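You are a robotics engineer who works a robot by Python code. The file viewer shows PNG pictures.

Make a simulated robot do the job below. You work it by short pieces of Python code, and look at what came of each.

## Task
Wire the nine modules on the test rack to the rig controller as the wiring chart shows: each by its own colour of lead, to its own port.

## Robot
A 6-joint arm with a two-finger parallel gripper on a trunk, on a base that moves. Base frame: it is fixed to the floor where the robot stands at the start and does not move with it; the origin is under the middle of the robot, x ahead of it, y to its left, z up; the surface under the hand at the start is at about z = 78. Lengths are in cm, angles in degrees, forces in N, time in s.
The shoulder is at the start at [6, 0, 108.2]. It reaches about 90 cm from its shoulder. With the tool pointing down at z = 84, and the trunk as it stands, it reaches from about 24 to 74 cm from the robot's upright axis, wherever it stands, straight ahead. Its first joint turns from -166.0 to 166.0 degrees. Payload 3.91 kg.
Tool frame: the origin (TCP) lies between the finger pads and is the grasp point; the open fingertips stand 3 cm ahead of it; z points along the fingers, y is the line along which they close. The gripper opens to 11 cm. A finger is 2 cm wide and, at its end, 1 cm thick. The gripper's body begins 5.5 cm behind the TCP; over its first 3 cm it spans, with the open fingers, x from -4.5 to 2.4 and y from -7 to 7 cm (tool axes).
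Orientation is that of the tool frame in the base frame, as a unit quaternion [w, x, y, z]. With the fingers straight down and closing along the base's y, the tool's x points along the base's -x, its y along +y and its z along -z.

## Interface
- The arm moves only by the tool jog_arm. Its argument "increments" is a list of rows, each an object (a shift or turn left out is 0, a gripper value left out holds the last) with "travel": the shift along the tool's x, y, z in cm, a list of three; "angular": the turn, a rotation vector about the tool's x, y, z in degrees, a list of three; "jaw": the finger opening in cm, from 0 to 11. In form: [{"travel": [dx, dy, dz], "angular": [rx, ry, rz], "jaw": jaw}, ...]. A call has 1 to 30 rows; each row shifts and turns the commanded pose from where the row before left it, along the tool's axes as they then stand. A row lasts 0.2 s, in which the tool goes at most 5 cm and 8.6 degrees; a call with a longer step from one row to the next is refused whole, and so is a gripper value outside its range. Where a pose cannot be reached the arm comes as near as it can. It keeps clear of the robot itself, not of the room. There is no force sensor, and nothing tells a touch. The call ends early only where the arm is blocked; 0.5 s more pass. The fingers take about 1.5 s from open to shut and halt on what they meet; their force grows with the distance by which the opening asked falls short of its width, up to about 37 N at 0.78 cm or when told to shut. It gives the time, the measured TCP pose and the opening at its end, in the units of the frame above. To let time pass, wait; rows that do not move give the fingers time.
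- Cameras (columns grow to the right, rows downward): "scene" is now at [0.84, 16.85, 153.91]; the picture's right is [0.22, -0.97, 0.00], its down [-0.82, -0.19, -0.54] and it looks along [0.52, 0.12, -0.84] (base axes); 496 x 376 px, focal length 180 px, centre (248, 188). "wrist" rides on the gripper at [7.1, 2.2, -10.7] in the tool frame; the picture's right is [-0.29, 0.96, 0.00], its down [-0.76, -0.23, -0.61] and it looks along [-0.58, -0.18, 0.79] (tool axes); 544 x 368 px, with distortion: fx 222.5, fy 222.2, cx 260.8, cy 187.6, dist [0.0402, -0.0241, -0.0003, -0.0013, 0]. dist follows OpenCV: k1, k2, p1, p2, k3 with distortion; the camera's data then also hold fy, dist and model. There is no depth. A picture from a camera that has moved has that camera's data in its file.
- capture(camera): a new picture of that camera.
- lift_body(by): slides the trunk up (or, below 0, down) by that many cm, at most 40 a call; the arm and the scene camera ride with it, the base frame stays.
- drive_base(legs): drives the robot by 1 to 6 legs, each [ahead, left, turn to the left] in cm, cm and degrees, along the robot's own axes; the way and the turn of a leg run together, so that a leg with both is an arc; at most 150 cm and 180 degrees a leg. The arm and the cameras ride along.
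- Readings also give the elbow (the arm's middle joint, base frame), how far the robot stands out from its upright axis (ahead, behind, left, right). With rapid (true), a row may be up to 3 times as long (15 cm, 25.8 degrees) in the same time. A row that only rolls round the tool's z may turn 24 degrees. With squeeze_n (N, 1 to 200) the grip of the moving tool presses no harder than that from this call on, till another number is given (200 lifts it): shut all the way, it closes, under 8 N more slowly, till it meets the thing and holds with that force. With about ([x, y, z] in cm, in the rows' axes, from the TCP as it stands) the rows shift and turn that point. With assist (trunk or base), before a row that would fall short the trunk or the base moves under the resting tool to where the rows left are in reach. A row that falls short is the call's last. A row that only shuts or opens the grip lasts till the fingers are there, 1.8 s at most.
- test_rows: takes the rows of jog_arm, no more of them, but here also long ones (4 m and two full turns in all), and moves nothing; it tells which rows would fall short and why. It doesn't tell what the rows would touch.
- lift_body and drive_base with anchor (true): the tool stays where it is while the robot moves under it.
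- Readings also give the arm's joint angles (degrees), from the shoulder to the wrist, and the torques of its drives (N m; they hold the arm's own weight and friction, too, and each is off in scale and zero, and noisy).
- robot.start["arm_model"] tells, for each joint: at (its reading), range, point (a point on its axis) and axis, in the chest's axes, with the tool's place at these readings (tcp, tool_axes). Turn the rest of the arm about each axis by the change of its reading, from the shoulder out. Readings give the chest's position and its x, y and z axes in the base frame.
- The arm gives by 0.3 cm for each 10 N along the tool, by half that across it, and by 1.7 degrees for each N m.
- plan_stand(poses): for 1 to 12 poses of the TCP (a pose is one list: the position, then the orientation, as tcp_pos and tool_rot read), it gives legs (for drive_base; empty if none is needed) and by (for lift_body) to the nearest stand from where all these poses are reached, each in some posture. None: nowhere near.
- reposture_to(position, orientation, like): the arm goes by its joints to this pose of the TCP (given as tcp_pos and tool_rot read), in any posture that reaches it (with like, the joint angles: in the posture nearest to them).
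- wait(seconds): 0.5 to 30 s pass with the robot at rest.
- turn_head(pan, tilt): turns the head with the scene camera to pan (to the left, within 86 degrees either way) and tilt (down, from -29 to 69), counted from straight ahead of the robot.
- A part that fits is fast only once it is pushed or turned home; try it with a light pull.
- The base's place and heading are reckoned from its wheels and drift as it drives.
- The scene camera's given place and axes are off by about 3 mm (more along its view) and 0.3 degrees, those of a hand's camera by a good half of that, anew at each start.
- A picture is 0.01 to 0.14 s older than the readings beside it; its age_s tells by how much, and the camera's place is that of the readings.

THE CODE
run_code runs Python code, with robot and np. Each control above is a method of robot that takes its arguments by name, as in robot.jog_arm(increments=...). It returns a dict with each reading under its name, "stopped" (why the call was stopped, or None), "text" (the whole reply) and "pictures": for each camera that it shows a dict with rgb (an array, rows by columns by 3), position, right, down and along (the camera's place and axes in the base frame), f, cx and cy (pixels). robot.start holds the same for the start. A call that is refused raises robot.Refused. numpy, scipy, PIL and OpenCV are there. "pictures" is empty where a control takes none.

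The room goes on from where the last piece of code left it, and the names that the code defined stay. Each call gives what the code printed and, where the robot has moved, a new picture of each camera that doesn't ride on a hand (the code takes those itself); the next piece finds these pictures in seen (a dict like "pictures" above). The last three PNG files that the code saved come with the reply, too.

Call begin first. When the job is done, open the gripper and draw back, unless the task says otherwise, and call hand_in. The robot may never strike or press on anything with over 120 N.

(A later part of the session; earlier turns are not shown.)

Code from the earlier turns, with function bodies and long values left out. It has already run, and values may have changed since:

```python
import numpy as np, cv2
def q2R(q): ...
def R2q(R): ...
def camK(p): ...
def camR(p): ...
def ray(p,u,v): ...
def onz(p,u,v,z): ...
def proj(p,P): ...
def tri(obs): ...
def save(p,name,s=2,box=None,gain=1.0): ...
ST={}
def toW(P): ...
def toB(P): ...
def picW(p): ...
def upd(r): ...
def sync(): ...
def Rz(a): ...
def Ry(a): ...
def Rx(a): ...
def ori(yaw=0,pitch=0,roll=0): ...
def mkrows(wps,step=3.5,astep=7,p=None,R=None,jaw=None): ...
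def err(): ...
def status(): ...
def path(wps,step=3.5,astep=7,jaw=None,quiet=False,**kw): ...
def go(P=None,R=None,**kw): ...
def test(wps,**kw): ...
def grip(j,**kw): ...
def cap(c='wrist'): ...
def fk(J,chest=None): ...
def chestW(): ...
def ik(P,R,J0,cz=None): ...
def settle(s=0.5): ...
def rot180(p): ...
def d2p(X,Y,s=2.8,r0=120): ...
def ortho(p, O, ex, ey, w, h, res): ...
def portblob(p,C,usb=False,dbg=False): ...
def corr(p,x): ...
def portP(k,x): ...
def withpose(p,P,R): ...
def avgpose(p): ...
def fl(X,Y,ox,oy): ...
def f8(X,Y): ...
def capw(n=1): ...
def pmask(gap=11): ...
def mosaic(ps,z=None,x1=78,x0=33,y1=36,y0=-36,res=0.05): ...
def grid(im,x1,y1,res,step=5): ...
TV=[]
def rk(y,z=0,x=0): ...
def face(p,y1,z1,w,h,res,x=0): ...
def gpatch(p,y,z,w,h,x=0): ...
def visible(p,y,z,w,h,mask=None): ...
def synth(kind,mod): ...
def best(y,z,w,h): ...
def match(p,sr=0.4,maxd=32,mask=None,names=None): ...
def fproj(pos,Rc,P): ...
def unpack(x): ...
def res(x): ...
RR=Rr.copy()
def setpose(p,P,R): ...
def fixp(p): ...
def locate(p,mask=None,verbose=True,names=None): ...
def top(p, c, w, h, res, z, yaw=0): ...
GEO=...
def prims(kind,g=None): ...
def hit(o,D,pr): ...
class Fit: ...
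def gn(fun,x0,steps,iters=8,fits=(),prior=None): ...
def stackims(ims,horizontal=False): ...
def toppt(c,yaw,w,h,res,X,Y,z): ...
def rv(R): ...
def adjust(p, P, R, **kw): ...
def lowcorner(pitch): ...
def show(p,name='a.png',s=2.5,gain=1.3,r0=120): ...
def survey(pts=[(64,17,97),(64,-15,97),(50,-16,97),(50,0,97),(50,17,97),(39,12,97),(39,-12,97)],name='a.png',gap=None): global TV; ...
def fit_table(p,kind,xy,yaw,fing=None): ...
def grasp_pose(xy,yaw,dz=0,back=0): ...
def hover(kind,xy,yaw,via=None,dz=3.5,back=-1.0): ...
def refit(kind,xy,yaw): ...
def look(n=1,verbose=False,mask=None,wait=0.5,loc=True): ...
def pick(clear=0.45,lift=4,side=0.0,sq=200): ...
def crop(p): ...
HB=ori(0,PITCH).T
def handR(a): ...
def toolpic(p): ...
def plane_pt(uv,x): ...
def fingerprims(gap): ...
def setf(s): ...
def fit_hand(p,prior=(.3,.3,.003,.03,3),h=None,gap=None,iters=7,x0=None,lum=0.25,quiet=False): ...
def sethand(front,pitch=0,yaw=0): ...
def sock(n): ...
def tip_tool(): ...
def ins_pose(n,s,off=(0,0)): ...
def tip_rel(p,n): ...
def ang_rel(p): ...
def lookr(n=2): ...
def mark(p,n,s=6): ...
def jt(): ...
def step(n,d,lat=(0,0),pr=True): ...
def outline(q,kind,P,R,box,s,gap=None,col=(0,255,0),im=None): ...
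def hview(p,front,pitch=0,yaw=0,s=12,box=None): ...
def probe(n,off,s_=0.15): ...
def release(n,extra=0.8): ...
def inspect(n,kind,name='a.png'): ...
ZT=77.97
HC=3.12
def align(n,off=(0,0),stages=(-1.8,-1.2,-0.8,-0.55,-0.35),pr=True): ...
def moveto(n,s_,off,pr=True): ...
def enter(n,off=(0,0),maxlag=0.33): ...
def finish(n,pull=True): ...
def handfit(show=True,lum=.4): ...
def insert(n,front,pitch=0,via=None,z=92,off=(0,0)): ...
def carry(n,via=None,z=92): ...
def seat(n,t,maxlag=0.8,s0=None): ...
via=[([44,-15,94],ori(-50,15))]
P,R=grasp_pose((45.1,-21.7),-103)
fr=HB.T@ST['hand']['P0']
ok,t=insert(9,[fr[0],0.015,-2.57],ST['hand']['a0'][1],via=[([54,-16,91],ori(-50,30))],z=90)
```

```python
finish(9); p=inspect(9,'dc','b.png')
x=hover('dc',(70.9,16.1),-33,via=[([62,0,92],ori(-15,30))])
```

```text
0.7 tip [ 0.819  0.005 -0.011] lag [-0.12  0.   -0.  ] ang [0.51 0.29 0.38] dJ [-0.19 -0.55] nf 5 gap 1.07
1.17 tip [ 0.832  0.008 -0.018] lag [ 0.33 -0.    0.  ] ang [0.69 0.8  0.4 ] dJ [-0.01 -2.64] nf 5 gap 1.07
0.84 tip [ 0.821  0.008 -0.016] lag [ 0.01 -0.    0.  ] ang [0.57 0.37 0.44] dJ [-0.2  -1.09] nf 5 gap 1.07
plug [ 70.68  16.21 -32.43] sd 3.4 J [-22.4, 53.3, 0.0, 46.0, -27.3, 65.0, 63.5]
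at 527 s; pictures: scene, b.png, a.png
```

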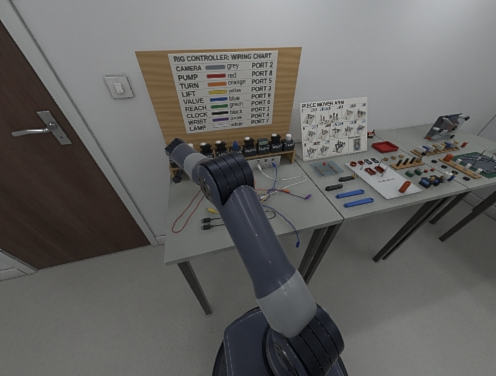

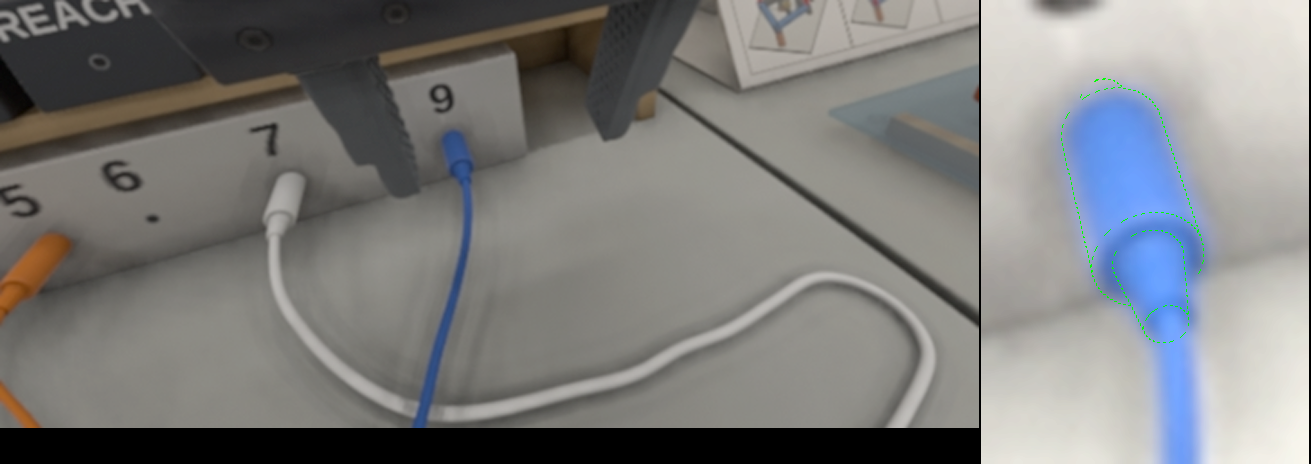

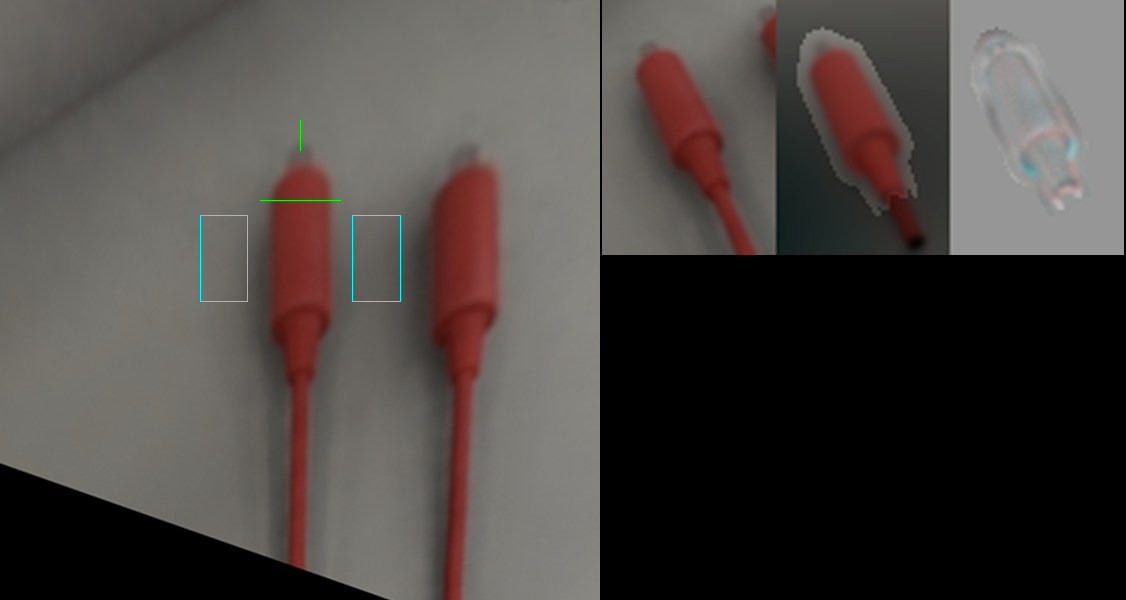

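```python
hov_red=ST['hov']
sc=cap('scene'); save(sc,'b.png',6,box=(170,140,350,280),gain=1.4)
go([62,16,92],ori(0,20),quiet=True)
survey([(64,14,97),(64,-12,97),(50,-16,97),(50,0,97),(50,17,97),(39,12,97),(36,-12,97)])
save(TV[-1]['rgb'][::-1,::-1][120:],'c.png',2.2,gain=1.3)
```

```text
at 545 s; pictures: scene, b.png, a.png, c.png
```

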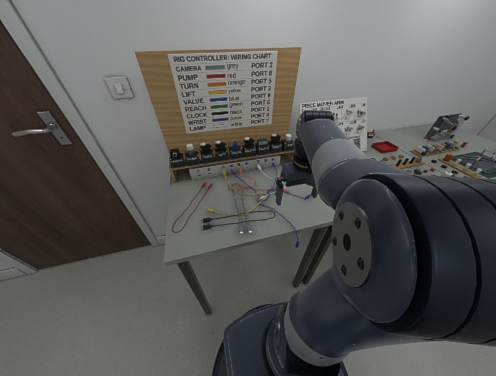

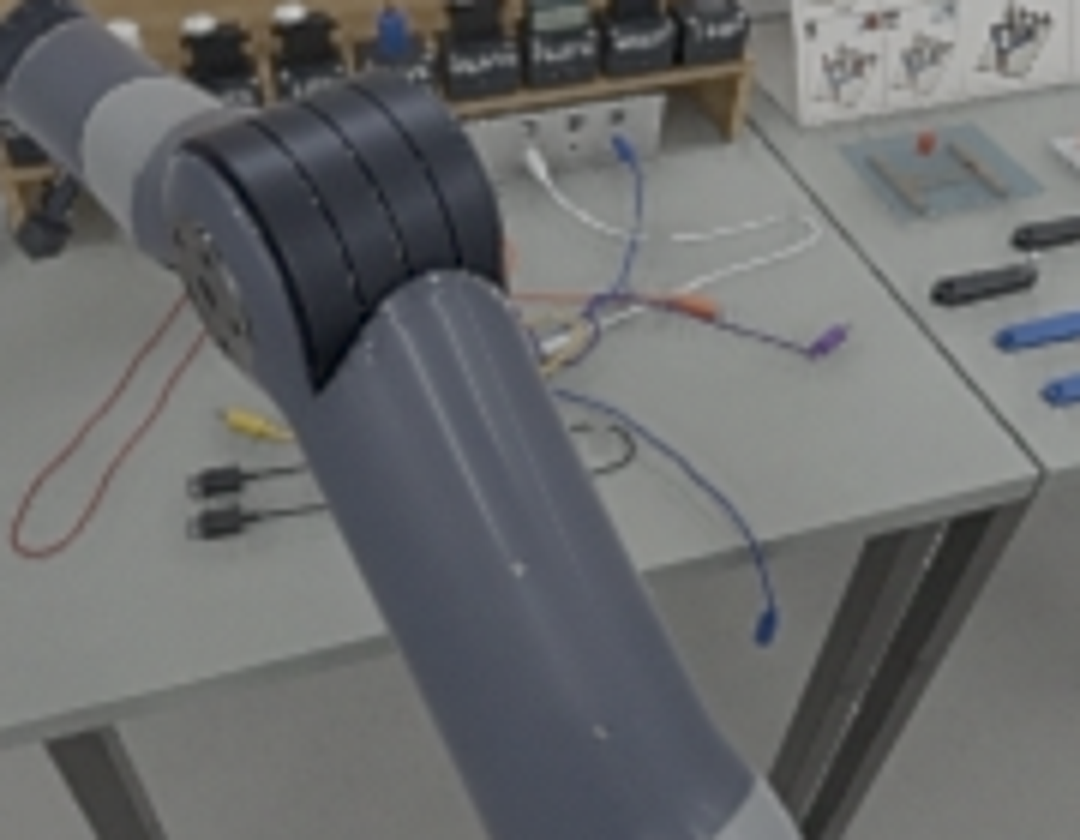

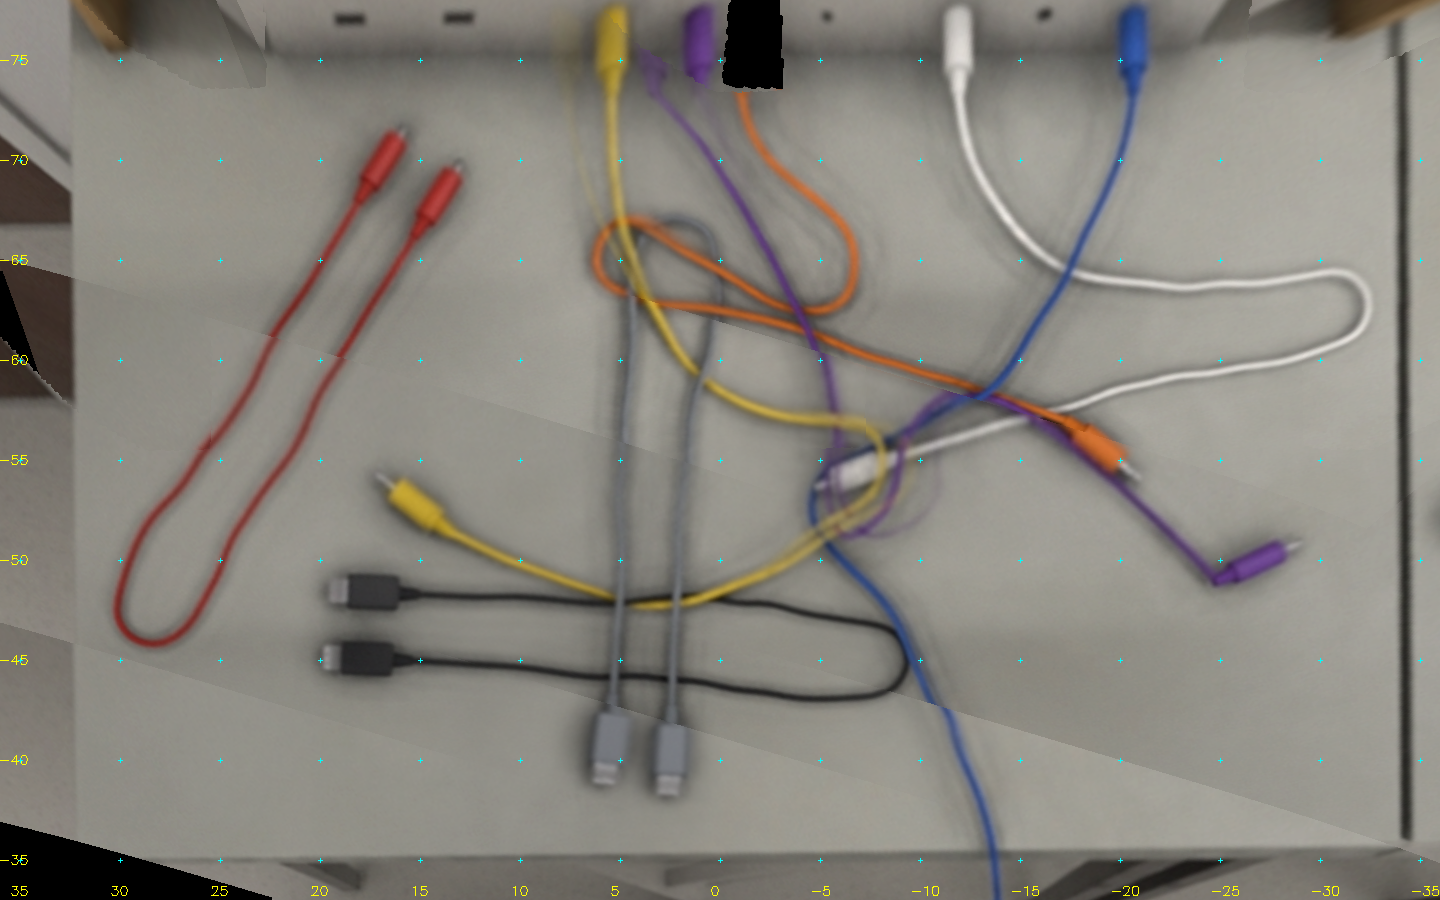

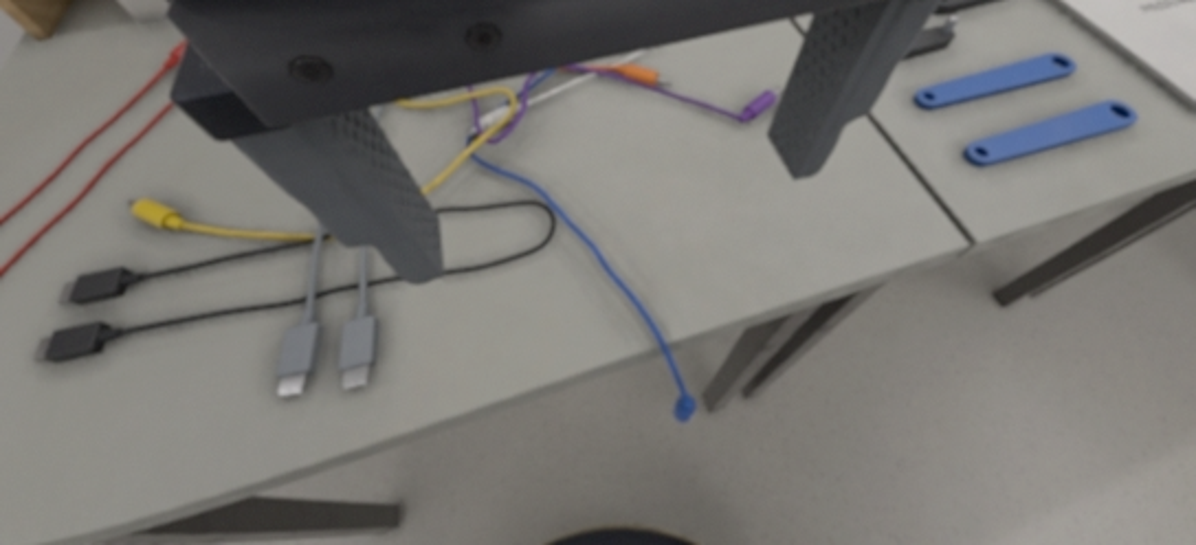

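```python
def pinch_pose(xy,yaw,pitch=12,dz=0.0):
    f,h=lowcorner(pitch); return np.r_[xy,ZT+h+0.1+dz]-Rz(yaw)[:,0]*(f+0.4),ori(yaw,pitch)
def pinch(xy,yaw,gap=2.2,pitch=12,sq=20,dz=0.0):
    P,R=pinch_pose(xy,yaw,pitch,dz)
    path([([ST['cp'][0],ST['cp'][1],max(ST['cp'][2],P[2]+7)],None),(P+[0,0,7],R)],quiet=True,jaw=gap)
    go(P+[0,0,3],quiet=True); p=look(2,loc=False); adjust(p,P+[0,0,1],R,step=1); pa=look(2,loc=False)
    adjust(pa,P,R,step=0.5); pb=look(2,loc=False); print('down',(pb['tcp']-P).round(2))
    grip(0,squeeze_n=sq); pc=look(2,loc=False); print('gap',ST['gap'])
    save(stackims([q['rgb'][::-1,::-1][150:330,215:365] for q in (pa,pb,pc)],True),'b.png',3.2,gain=1.4)
pinch((38.8,-12.7),20,gap=3)
```

```text
down [ 0.03 -0.01  0.11]
gap 0.28
at 554 s; pictures: scene, b.png
```

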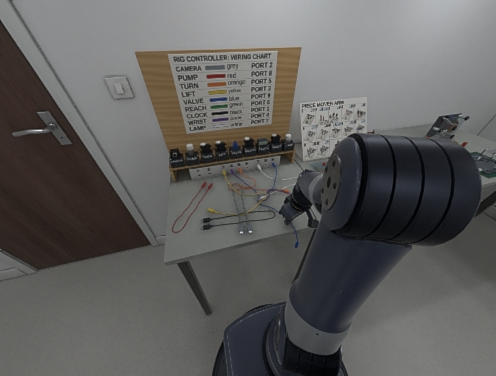

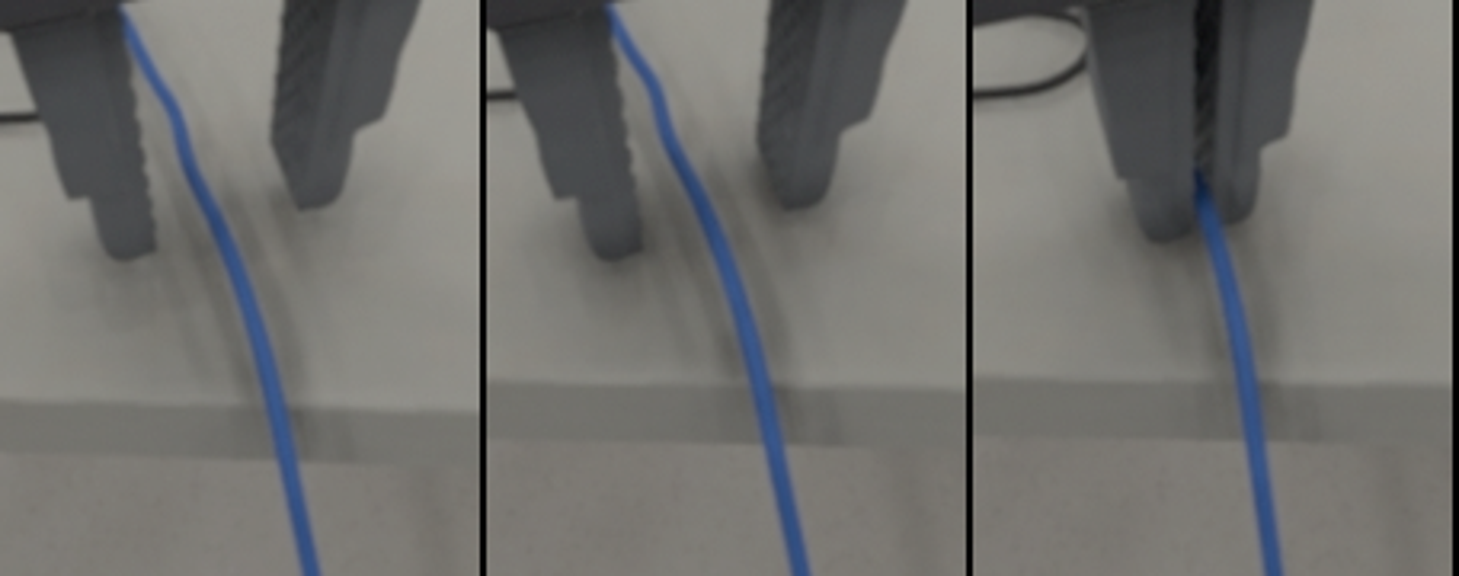

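```python
path([([40,-12,88],ori(20,12)),([45,-10,96],ori(30,12)),([46,-10,97],ori(85,12))],step=1.5,astep=5); settle(1)
p=capw(); show(p,r0=100,s=2.2); sc=cap('scene'); save(sc,'b.png',6,box=(190,130,350,270),gain=1.4)
```

```text
t 559.5 p [46.32 -9.74 96.74] err [ 0.32  0.26 -0.26] [-0.1 -0.1 -0.3] gap 0.28 J [18.8, 18.6, 0.0, 74.9, 11.6, 89.2, -104.2] stop None
at 561 s; pictures: scene, a.png, b.png
```

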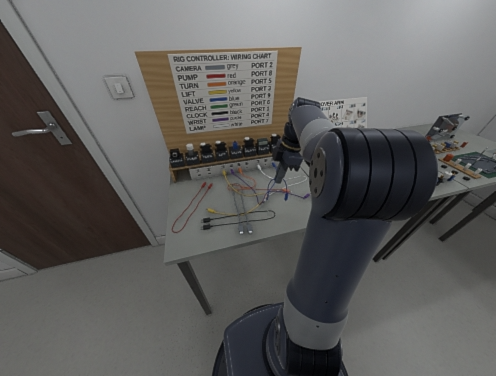

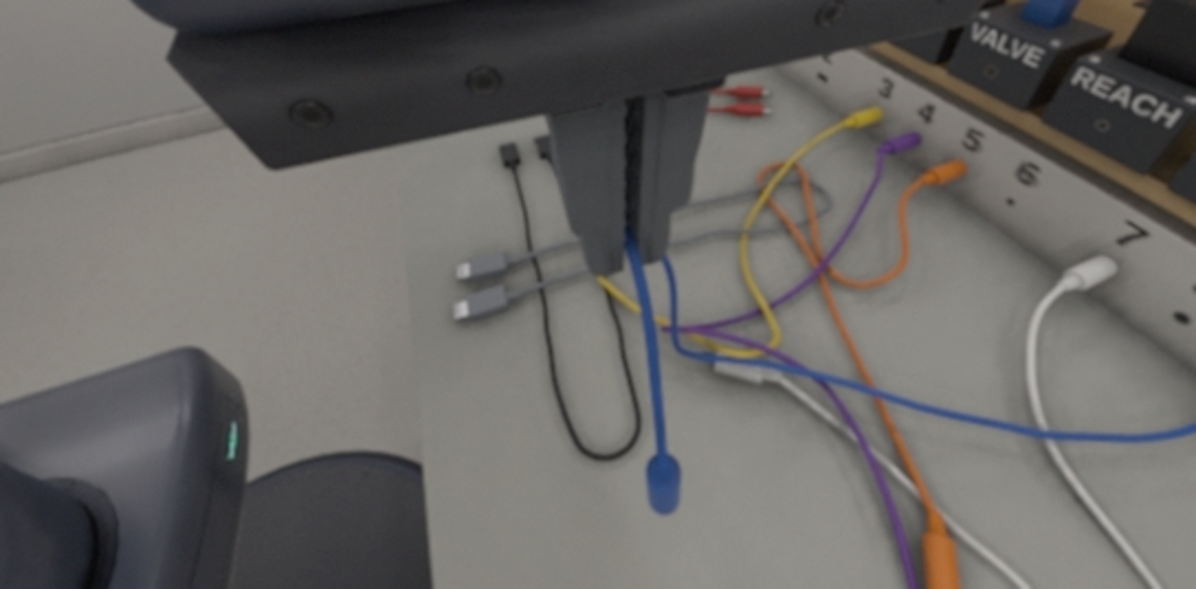

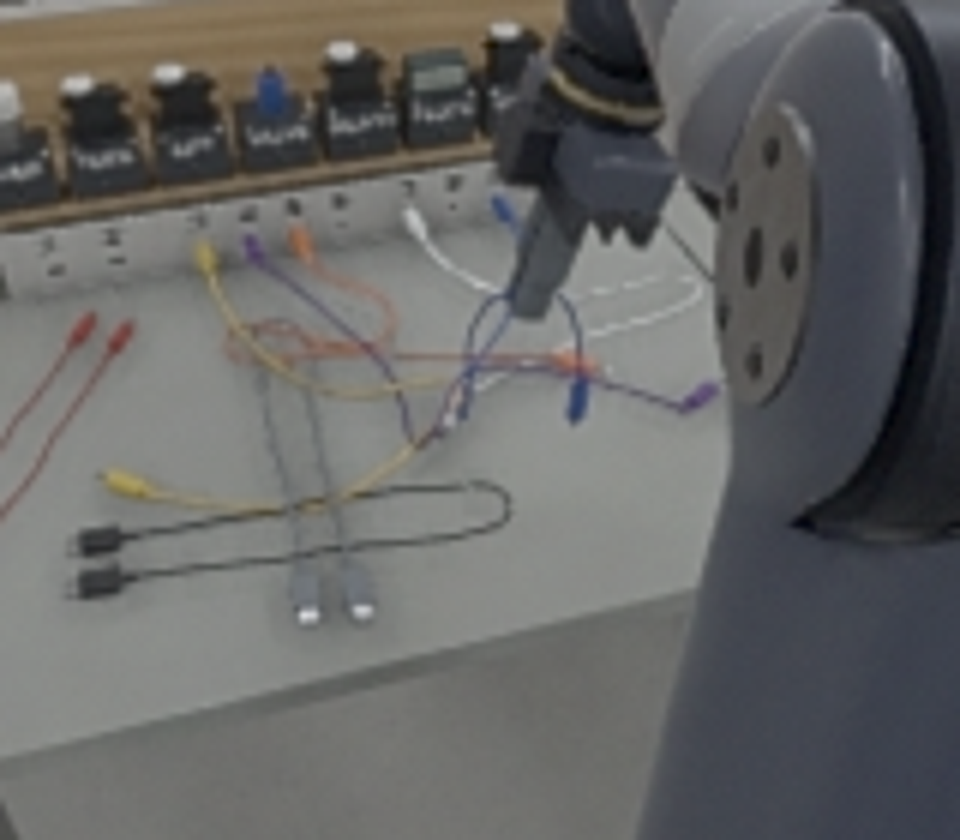

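```python
path([([44.5,-18,94],None),([44.5,-17.5,91],None),([44.5,-14.5,85],None),([44.5,-13,81.7],None)],step=1.0); settle(1)
p=capw(); show(p,'b.png',r0=100,s=2.2)
grip(2); settle(); go(ST['cp']+[0,0,8],quiet=True)
survey([(44,-16,97),(52,-6,97)])
```

```text
t 565.8 p [ 44.78 -12.86  81.5 ] err [ 0.28  0.14 -0.2 ] [-0.2 -0.1 -0.3] gap 0.28 J [23.5, 27.0, 0.0, 91.6, 12.5, 65.7, -114.0] stop None
at 575 s; pictures: scene, b.png, a.png
```

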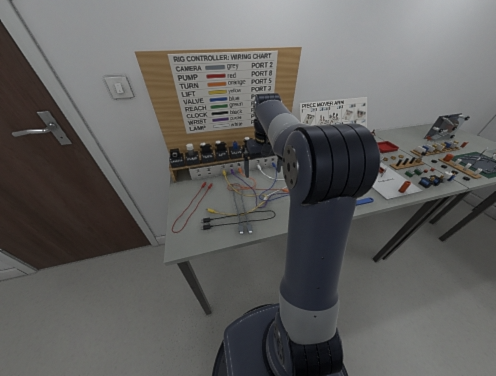

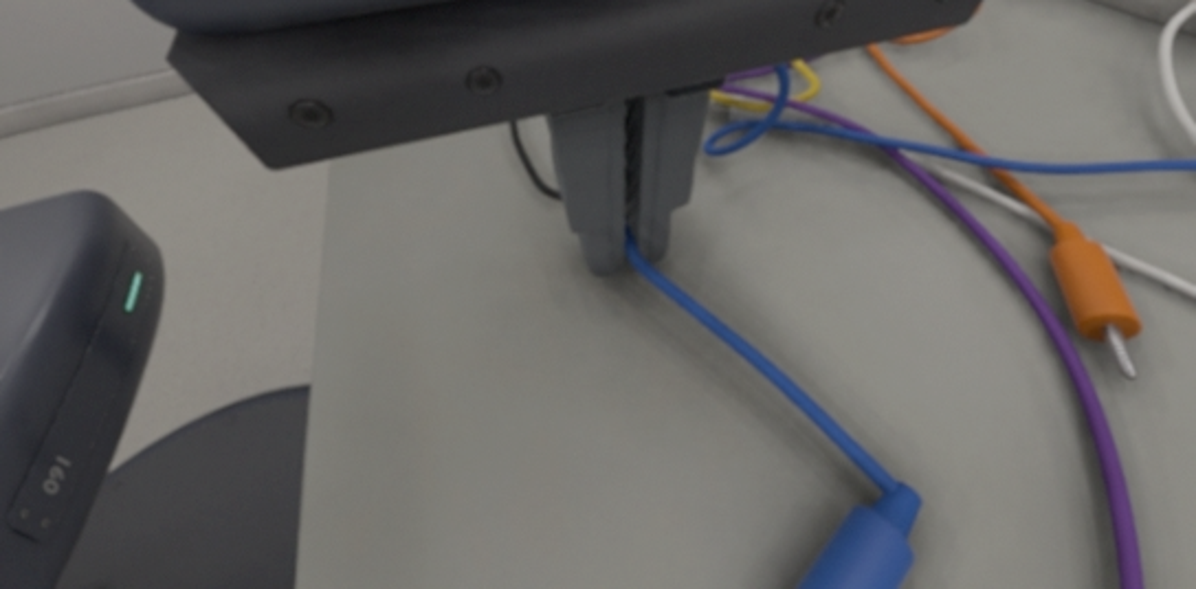

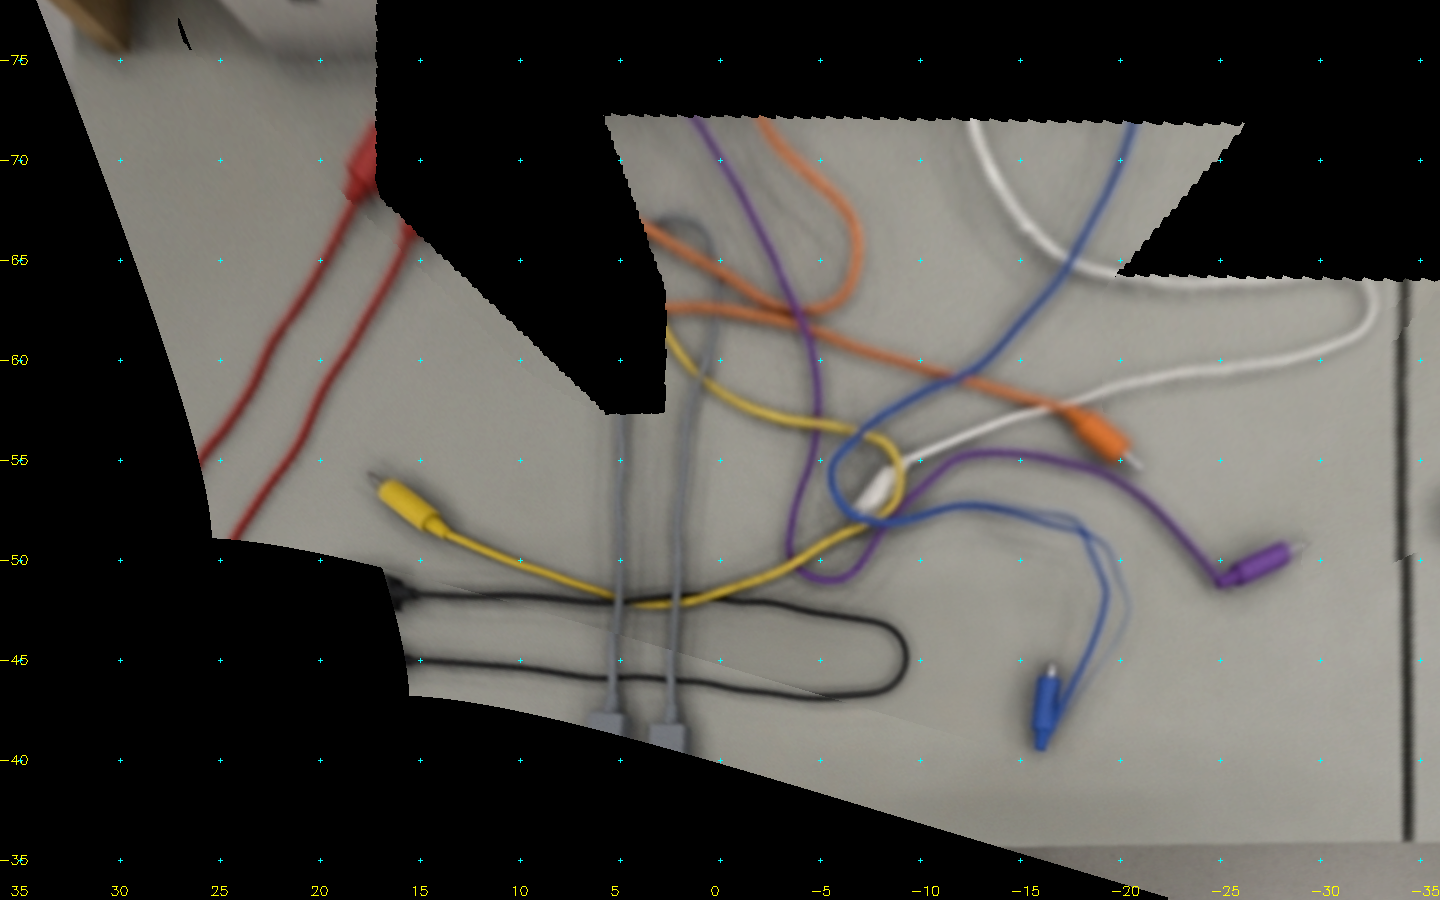

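```python
def hover(kind,xy,yaw,via=None,dz=3.5,back=-1.0):
    P,R=grasp_pose(xy,yaw,dz,back); zs=max(P[2]+5,ST['cp'][2])
    wps=[([ST['cp'][0],ST['cp'][1],zs],None)]+(via or [])+[([P[0],P[1],P[2]+4],R)]
    path(wps,quiet=True,jaw=6); go(P,R,quiet=True)
    return refit(kind,xy,yaw)
x=hover('dc',(69.0,13.4),-33,via=[([60,10,93],ori(-15,25))],back=-0.3)
assert np.linalg.norm(x[:2]-[69,13.4])<0.5
pick(clear=0.4,lift=4); o=handfit(show=False)
fr=HB.T@ST['hand']['P0']; assert 1.0<ST['gap']<1.2 and abs(ST['pk'][1]['tcp'][2]-ZT-HC)<0.12
ok,t=insert(8,[fr[0],0.015,-2.57],ST['hand']['a0'][1],via=[([64,12,95],ori(-33,30)),([64,0,100],ori(-25,30)),([65,-12,95],ori(-10,30))],z=90)
```

```text
few features 0
plug [ 68.96  13.44 -32.62] sd 3.8 J [-21.2, 47.8, 0.0, 56.0, -27.8, 60.3, 64.6]
down [-0.03  0.05  0.05] [-0.18 -0.24 -0.06]
gap 1.07
pred [-0.8   0.03  3.39] dpitch 0.34 gap 1.07
z over contact [0.05, -0.02] pred front [ 2.39   0.03  -2.534] [0.   0.34 0.  ]
hand dx [-0.049 -0.019  0.    -0.001 -0.022] front [ 2.341  0.011 -2.534] tip [ 3.261  0.011 -2.54 ] sd 3.66
hand dx [ 0.042 -0.017 -0.    -0.651  0.11 ] front [ 2.432  0.013 -2.535] tip [ 3.352  0.015 -2.53 ] sd 3.51
tip [-0.347  0.029 -0.007] ang [ 0.08  0.32 -0.05] nf 2 [0.021 0.014 0.012] scatter [0.025 0.015 0.017]
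0.05 tip [ 0.055 -0.001 -0.033] lag [-0.01  0.    0.03] ang [0.13 0.28 0.07] dJ [-0.06 -0.04] nf 2 gap 1.07
0.21 tip [ 0.187  0.002 -0.026] lag [ 0.02 -0.    0.03] ang [0.13 0.35 0.02] dJ [-0.03 -0.52] nf 3 gap 1.07
0.37 tip [ 0.3   -0.012 -0.005] lag [0.07 0.01 0.  ] ang [0.08 0.48 0.05] dJ [-0.01 -0.89] nf 3 gap 1.07
0.53 tip [ 0.369  0.    -0.028] lag [ 0.16 -0.    0.03] ang [0.15 0.4  0.05] dJ [ 0.05 -0.86] nf 3 gap 1.07
entered True
0.72 tip [ 0.477  0.005 -0.029] lag [ 0.24 -0.    0.  ] ang [0.18 0.62 0.16] dJ [ 0.12 -1.25] nf 3 gap 1.07
0.92 tip [ 0.567 -0.    -0.011] lag [ 0.35  0.   -0.02] ang [0.07 0.74 0.07] dJ [ 0.3  -1.76] nf 3 gap 1.07
1.12 tip [ 0.853  0.005 -0.017] lag [ 0.27 -0.   -0.  ] ang [0.11 0.64 0.15] dJ [ 0.19 -1.43] nf 3 gap 1.07
1.32 tip [ 0.983 -0.005 -0.005] lag [ 0.34  0.01 -0.01] ang [0.07 0.6  0.03] dJ [ 0.29 -1.4 ] nf 3 gap 1.07
1.52 tip [ 0.993 -0.002 -0.019] lag [0.53 0.   0.01] ang [0.16 0.9  0.04] dJ [ 0.43 -2.51] nf 3 gap 1.07
depth 0.99 of 0.92
at 615 s; pictures: scene, b.png, a.png
```

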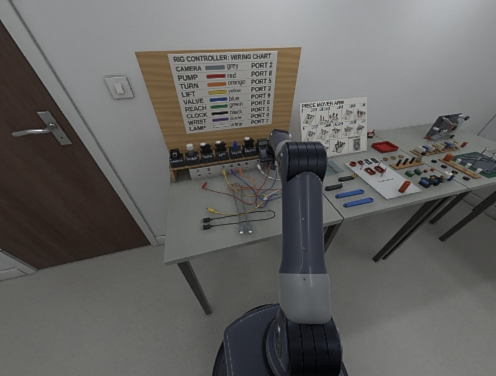

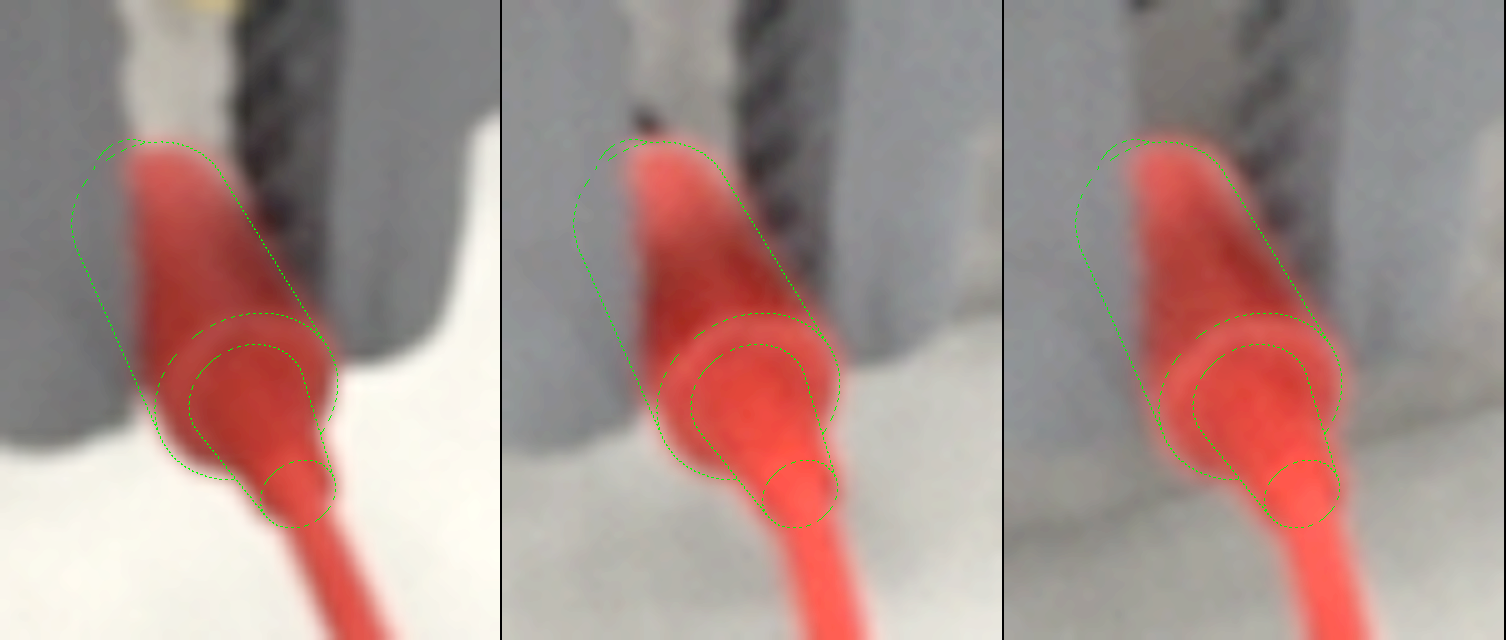

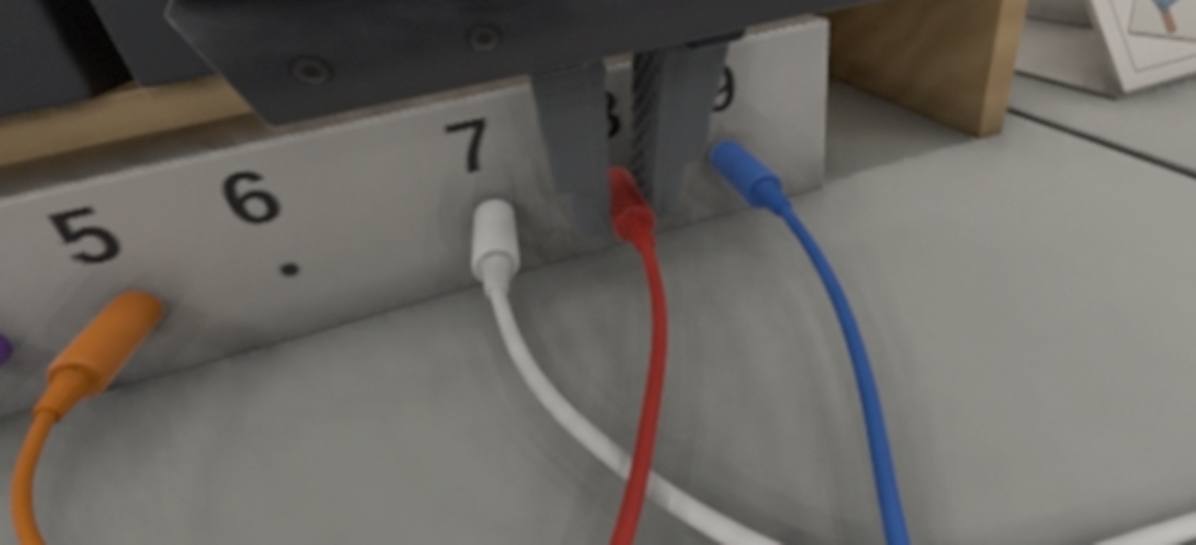

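```python
FWD=2.68
def repress(n,kind,here=False,z=-2.56):
    g=GEO[kind]; w=g.get('w',g['r']); tl=g['tl']
    ST['hand']=dict(kind=kind); sethand([2.72,0.015,z])
    P,R=ins_pose(n,tl)
    if here: grip(2*w+0.7); settle(); p=lookr(1); adjust(p,P,R,step=0.3)
    else:
        path([([min(ST['cp'][0],P[0]-3),ST['cp'][1],max(ST['cp'][2],P[2]+4)],None),(P+[-3,0,4],R),(P+[-0.8,0,1.8],R)],quiet=True,jaw=2*w+0.9)
        p=lookr(1); adjust(p,P+[-.2,0,0.6],R,step=0.6); p=lookr(1); adjust(p,P,R,step=0.3)
    p=lookr(1); t=tip_rel(p,n)
    if np.abs(t-[tl,0,0]).max()>0.09: adjust(p,P,p['R']); p=lookr(1)
    ST['base']=RR.T@(ST['cp']-p['tcp']); ST['R_ref']=p['R']; ST['j0']=jt()
    grip(0,squeeze_n=12); grip(0,squeeze_n=200); p=lookr(2); t0=tip_rel(p,n); pa=p; print(n,'gripped',t0.round(3),ST['gap'],'nf',p['nf'])
    off=t0[1:]; ts=[]
    for d in (0.3,0.55,0.75):
        p,t,lag,j=moveto(n,t0[0]+d,off); ts.append(t[0])
        if lag[0]>0.6: break
    print(n,'went in by',round(ts[-1]-t0[0],3)); pb=p
    moveto(n,ts[-1]+0.02,off,pr=False); release(n); return pa,pb
moveto(8,1.0,ST['off'])
res_=[repress(8,'dc',here=True),repress(9,'dc'),repress(7,'dc')]
save(stackims([stackims([hview(q,[2.72,0.015,-2.56],s=7,box=(230,122,280,186)) for q in pr_],False) for pr_ in res_],True),'a.png',1)
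```

```text
1.0 tip [ 0.983 -0.005 -0.01 ] lag [ 0.02  0.   -0.01] ang [0.12 0.17 0.09] dJ [-0.3  -0.01] nf 3 gap 1.07
8 gripped [ 0.859 -0.    -0.049] 1.09 nf 3
1.16 tip [ 0.854 -0.001 -0.056] lag [0.31 0.   0.01] ang [-0.13  0.62 -0.07] dJ [ 0.44 -0.79] nf 3 gap 1.09
1.41 tip [ 0.892 -0.    -0.051] lag [ 0.52 -0.    0.  ] ang [-0.11  0.99  0.11] dJ [ 0.55 -2.34] nf 2 gap 1.09
1.61 tip [ 0.839 -0.012 -0.05 ] lag [0.77 0.01 0.  ] ang [-0.1   1.43 -0.09] dJ [ 0.81 -3.23] nf 3 gap 1.09
8 went in by -0.021
9 gripped [0.858 0.009 0.027] 1.04 nf 4
1.16 tip [0.864 0.009 0.022] lag [ 0.29 -0.    0.01] ang [ 0.31  0.23 -0.1 ] dJ [ 0.25 -1.33] nf 4 gap 1.04
1.41 tip [0.955 0.005 0.023] lag [0.45 0.   0.  ] ang [ 0.25  0.41 -0.21] dJ [ 0.58 -1.98] nf 4 gap 1.04
1.61 tip [0.988 0.012 0.007] lag [ 0.62 -0.    0.02] ang [ 0.31  0.77 -0.05] dJ [ 0.82 -2.87] nf 4 gap 1.04
9 went in by 0.129
7 gripped [ 0.968  0.024 -0.013] 1.11 nf 4
1.27 tip [ 1.013  0.021 -0.008] lag [ 0.25  0.   -0.01] ang [-0.14  0.54  0.04] dJ [ 0.45 -1.35] nf 5 gap 1.11
1.52 tip [ 1.045  0.023 -0.013] lag [ 0.47  0.   -0.  ] ang [-0.12  0.82  0.18] dJ [ 0.47 -2.21] nf 4 gap 1.11
1.72 tip [ 1.052  0.027 -0.031] lag [ 0.67 -0.    0.02] ang [-0.05  1.13  0.18] dJ [ 0.77 -3.42] nf 4 gap 1.11
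7 went in by 0.085
at 656 s; pictures: scene, a.png
```

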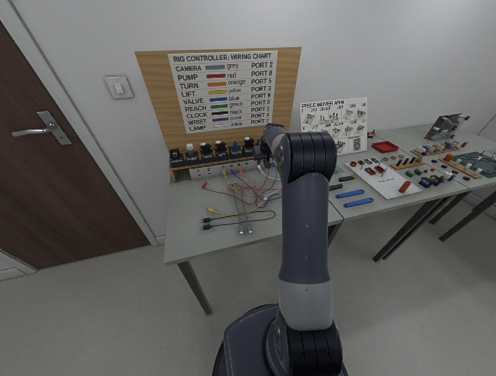

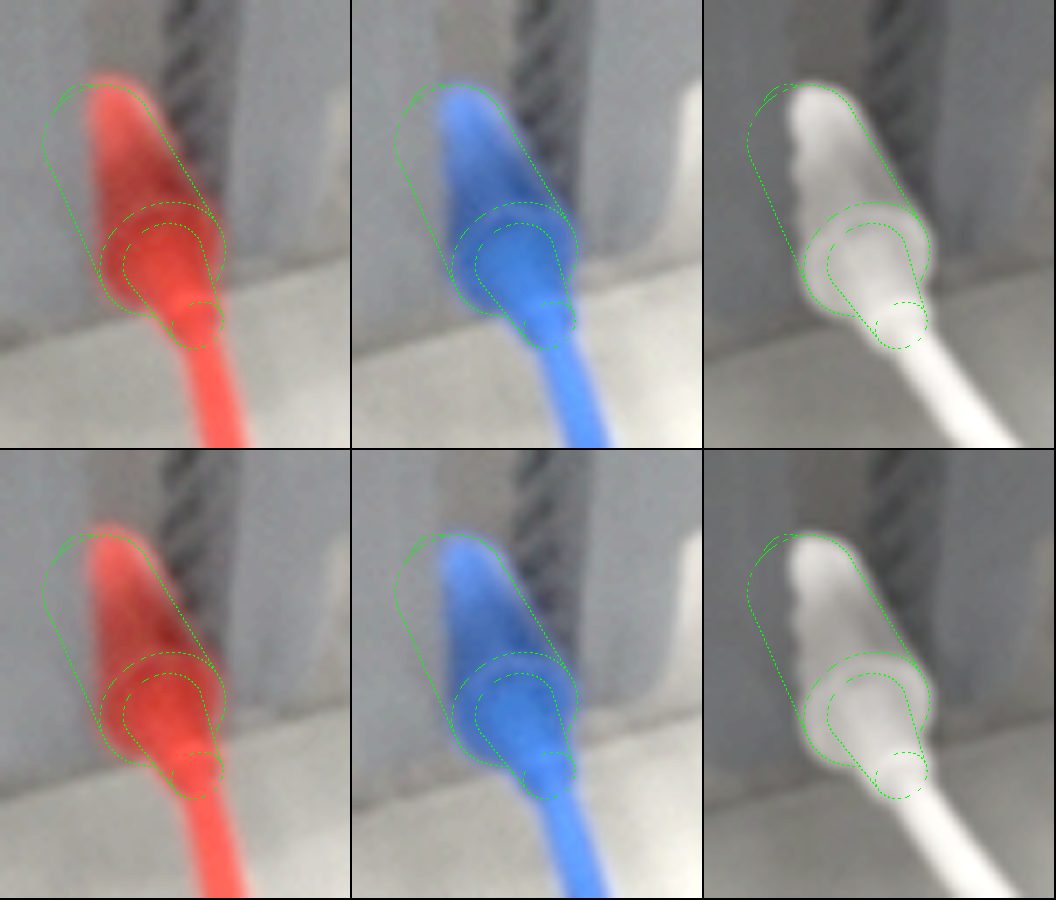

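```python
res_=[repress(5,'jack'),repress(4,'jack'),repress(3,'jack')]
save(stackims([stackims([hview(q,[2.72,0.015,-2.56],s=6,box=(230,122,280,186)) for q in pr_],False) for pr_ in res_],True),'b.png',1)
survey([(64,14,97),(64,-12,97),(52,-16,97),(52,0,97),(52,17,97),(39,12,97),(39,-12,97)])
```

```text
5 gripped [ 1.271 -0.026  0.06 ] 1.09 nf 5
1.57 tip [ 1.278 -0.014  0.052] lag [ 0.29 -0.01  0.01] ang [-0.15  0.52 -0.04] dJ [-0.06 -1.14] nf 5 gap 1.09
1.82 tip [ 1.291 -0.006  0.046] lag [ 0.53 -0.02  0.01] ang [-0.16  0.74 -0.08] dJ [ 0.03 -2.04] nf 5 gap 1.09
2.02 tip [1.295 0.003 0.034] lag [ 0.73 -0.03  0.03] ang [-0.14  1.15 -0.04] dJ [-0.08 -3.3 ] nf 5 gap 1.09
5 went in by 0.024
4 gripped [ 1.253 -0.015 -0.043] 1.1 nf 6
1.55 tip [ 1.255 -0.012 -0.042] lag [ 0.3 -0.  -0. ] ang [-0.14  0.59 -0.48] dJ [ 0.17 -1.61] nf 5 gap 1.1
1.8 tip [ 1.256 -0.006 -0.048] lag [ 0.55 -0.01  0.01] ang [-0.19  0.92 -0.52] dJ [ 0.26 -2.55] nf 5 gap 1.1
2.0 tip [ 1.259 -0.    -0.053] lag [ 0.74 -0.01  0.01] ang [-0.17  1.06 -0.46] dJ [ 0.16 -3.43] nf 6 gap 1.1
4 went in by 0.006
3 gripped [ 1.447 -0.024  0.013] 1.1 nf 10
1.75 tip [ 1.455 -0.014  0.003] lag [ 0.29 -0.01  0.01] ang [-0.08  0.59 -0.16] dJ [ 0.12 -1.42] nf 10 gap 1.1
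2.0 tip [ 1.474 -0.009  0.002] lag [ 0.52 -0.01  0.01] ang [-0.05  0.81 -0.11] dJ [-0.12 -2.35] nf 10 gap 1.1
2.2 tip [ 1.475 -0.005 -0.006] lag [ 0.72 -0.02  0.02] ang [-0.09  1.17 -0.13] dJ [-0.15 -3.46] nf 10 gap 1.1
3 went in by 0.028
at 713 s; pictures: scene, b.png, a.png
```

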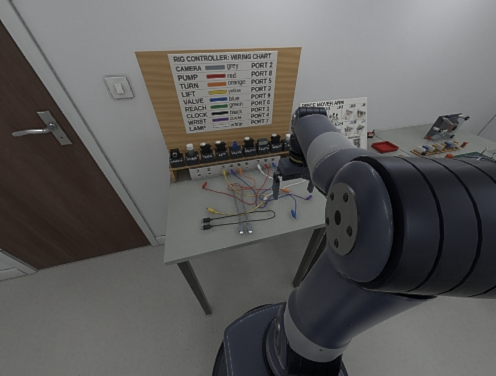

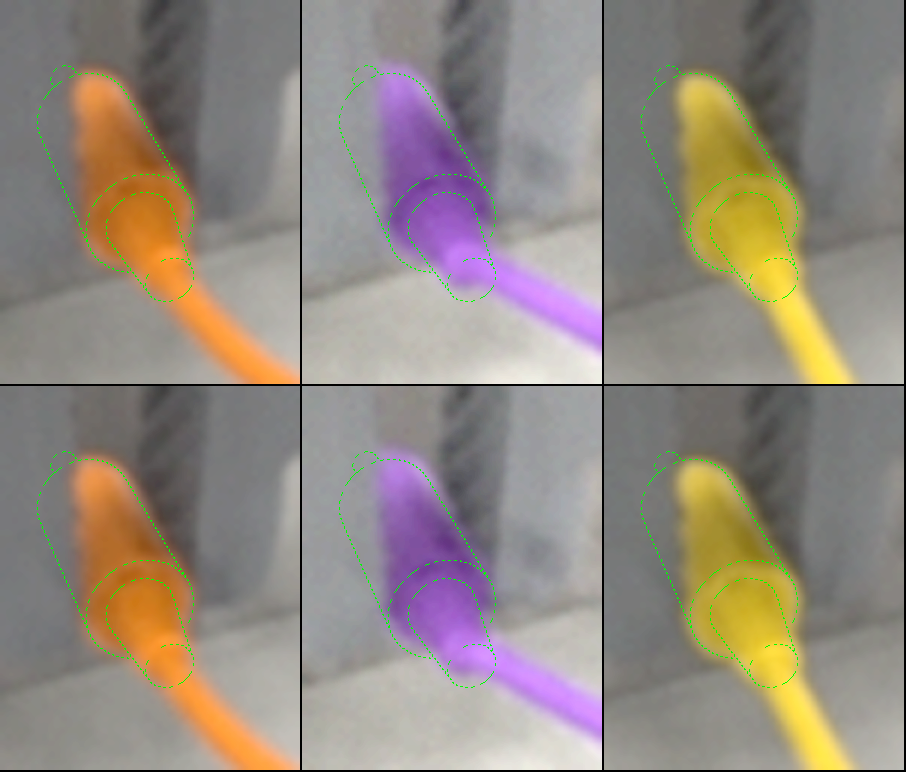

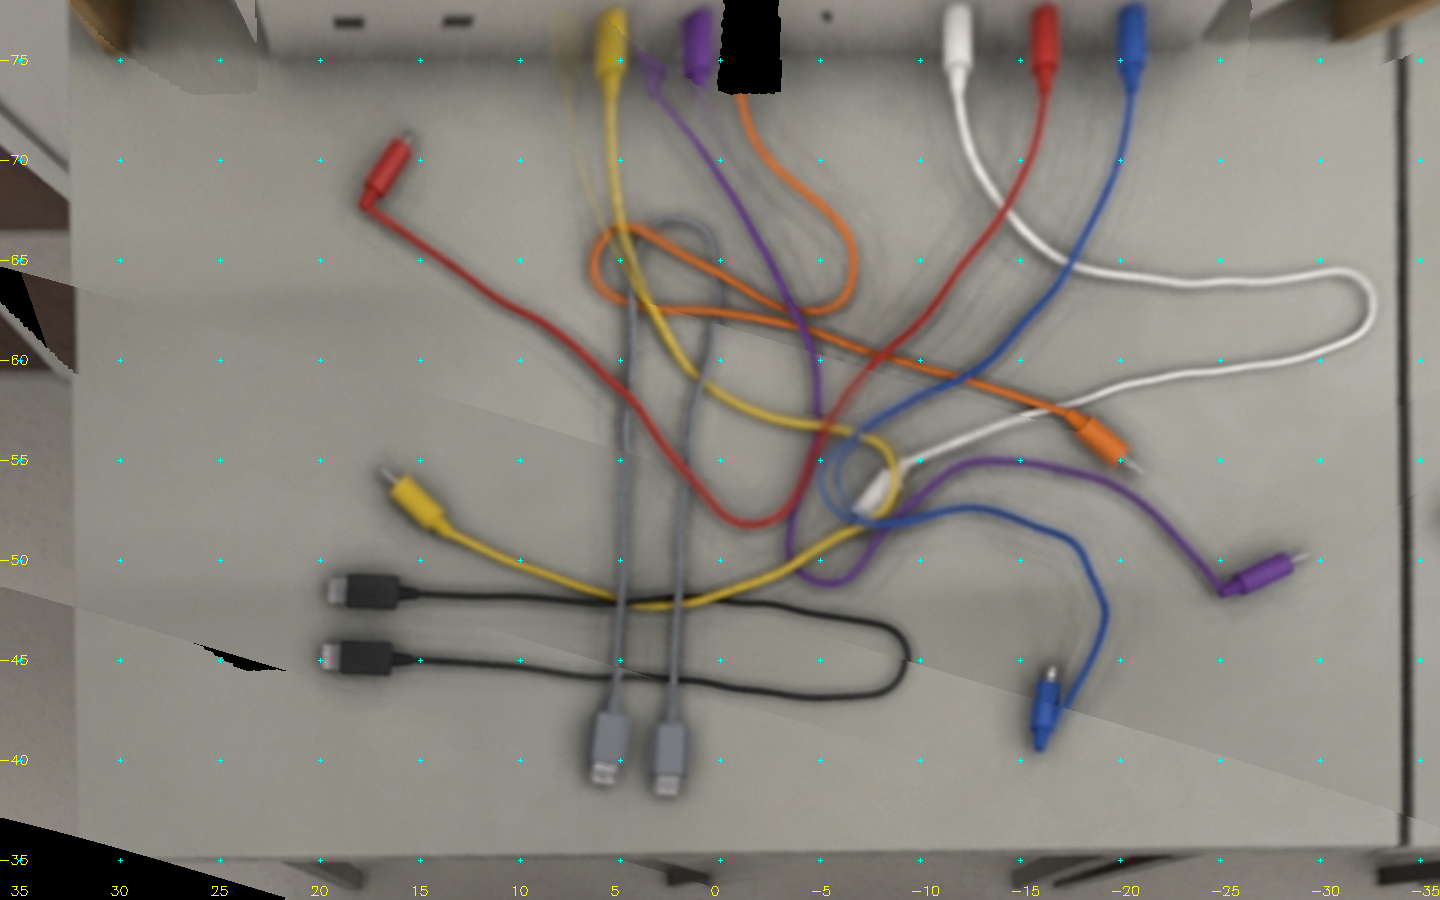

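```python
x=hover('dc',(70.6,16.0),-33,via=[([58,8,94],ori(-15,25))],back=-0.2)
assert np.linalg.norm(x[:2]-[70.6,16])<0.6
pick(clear=0.4,lift=3)
def place(xy,yaw,via=None):
    P,R=grasp_pose(xy,yaw); path((via or [])+[(P+[0,0,3],R)],step=2,quiet=True); p=look(loc=False)
    adjust(p,P+[0,0,0.1],R,step=0.7); g=GEO[ST['hand']['kind']]; grip(2*g.get('w',g['r'])+0.8); settle(); go(ST['cp']+[0,0,5],step=1.5,quiet=True)
place((64,25),25,via=[([64,19,85],ori(0,30))]); grip(6); p=look(loc=False); show(p,'b.png',s=2)
```

```text
few features 1
plug [ 70.48  15.91 -33.97] sd 5.3 J [-23.6, 51.7, 0.0, 49.1, -28.1, 64.2, 65.6]
down [-0.02  0.04  0.04] [-0.27 -0.36  0.32]
gap 1.07
pred [-1.    0.03  3.5 ] dpitch 0.31 gap 1.07
at 737 s; pictures: scene, a.png, b.png
```

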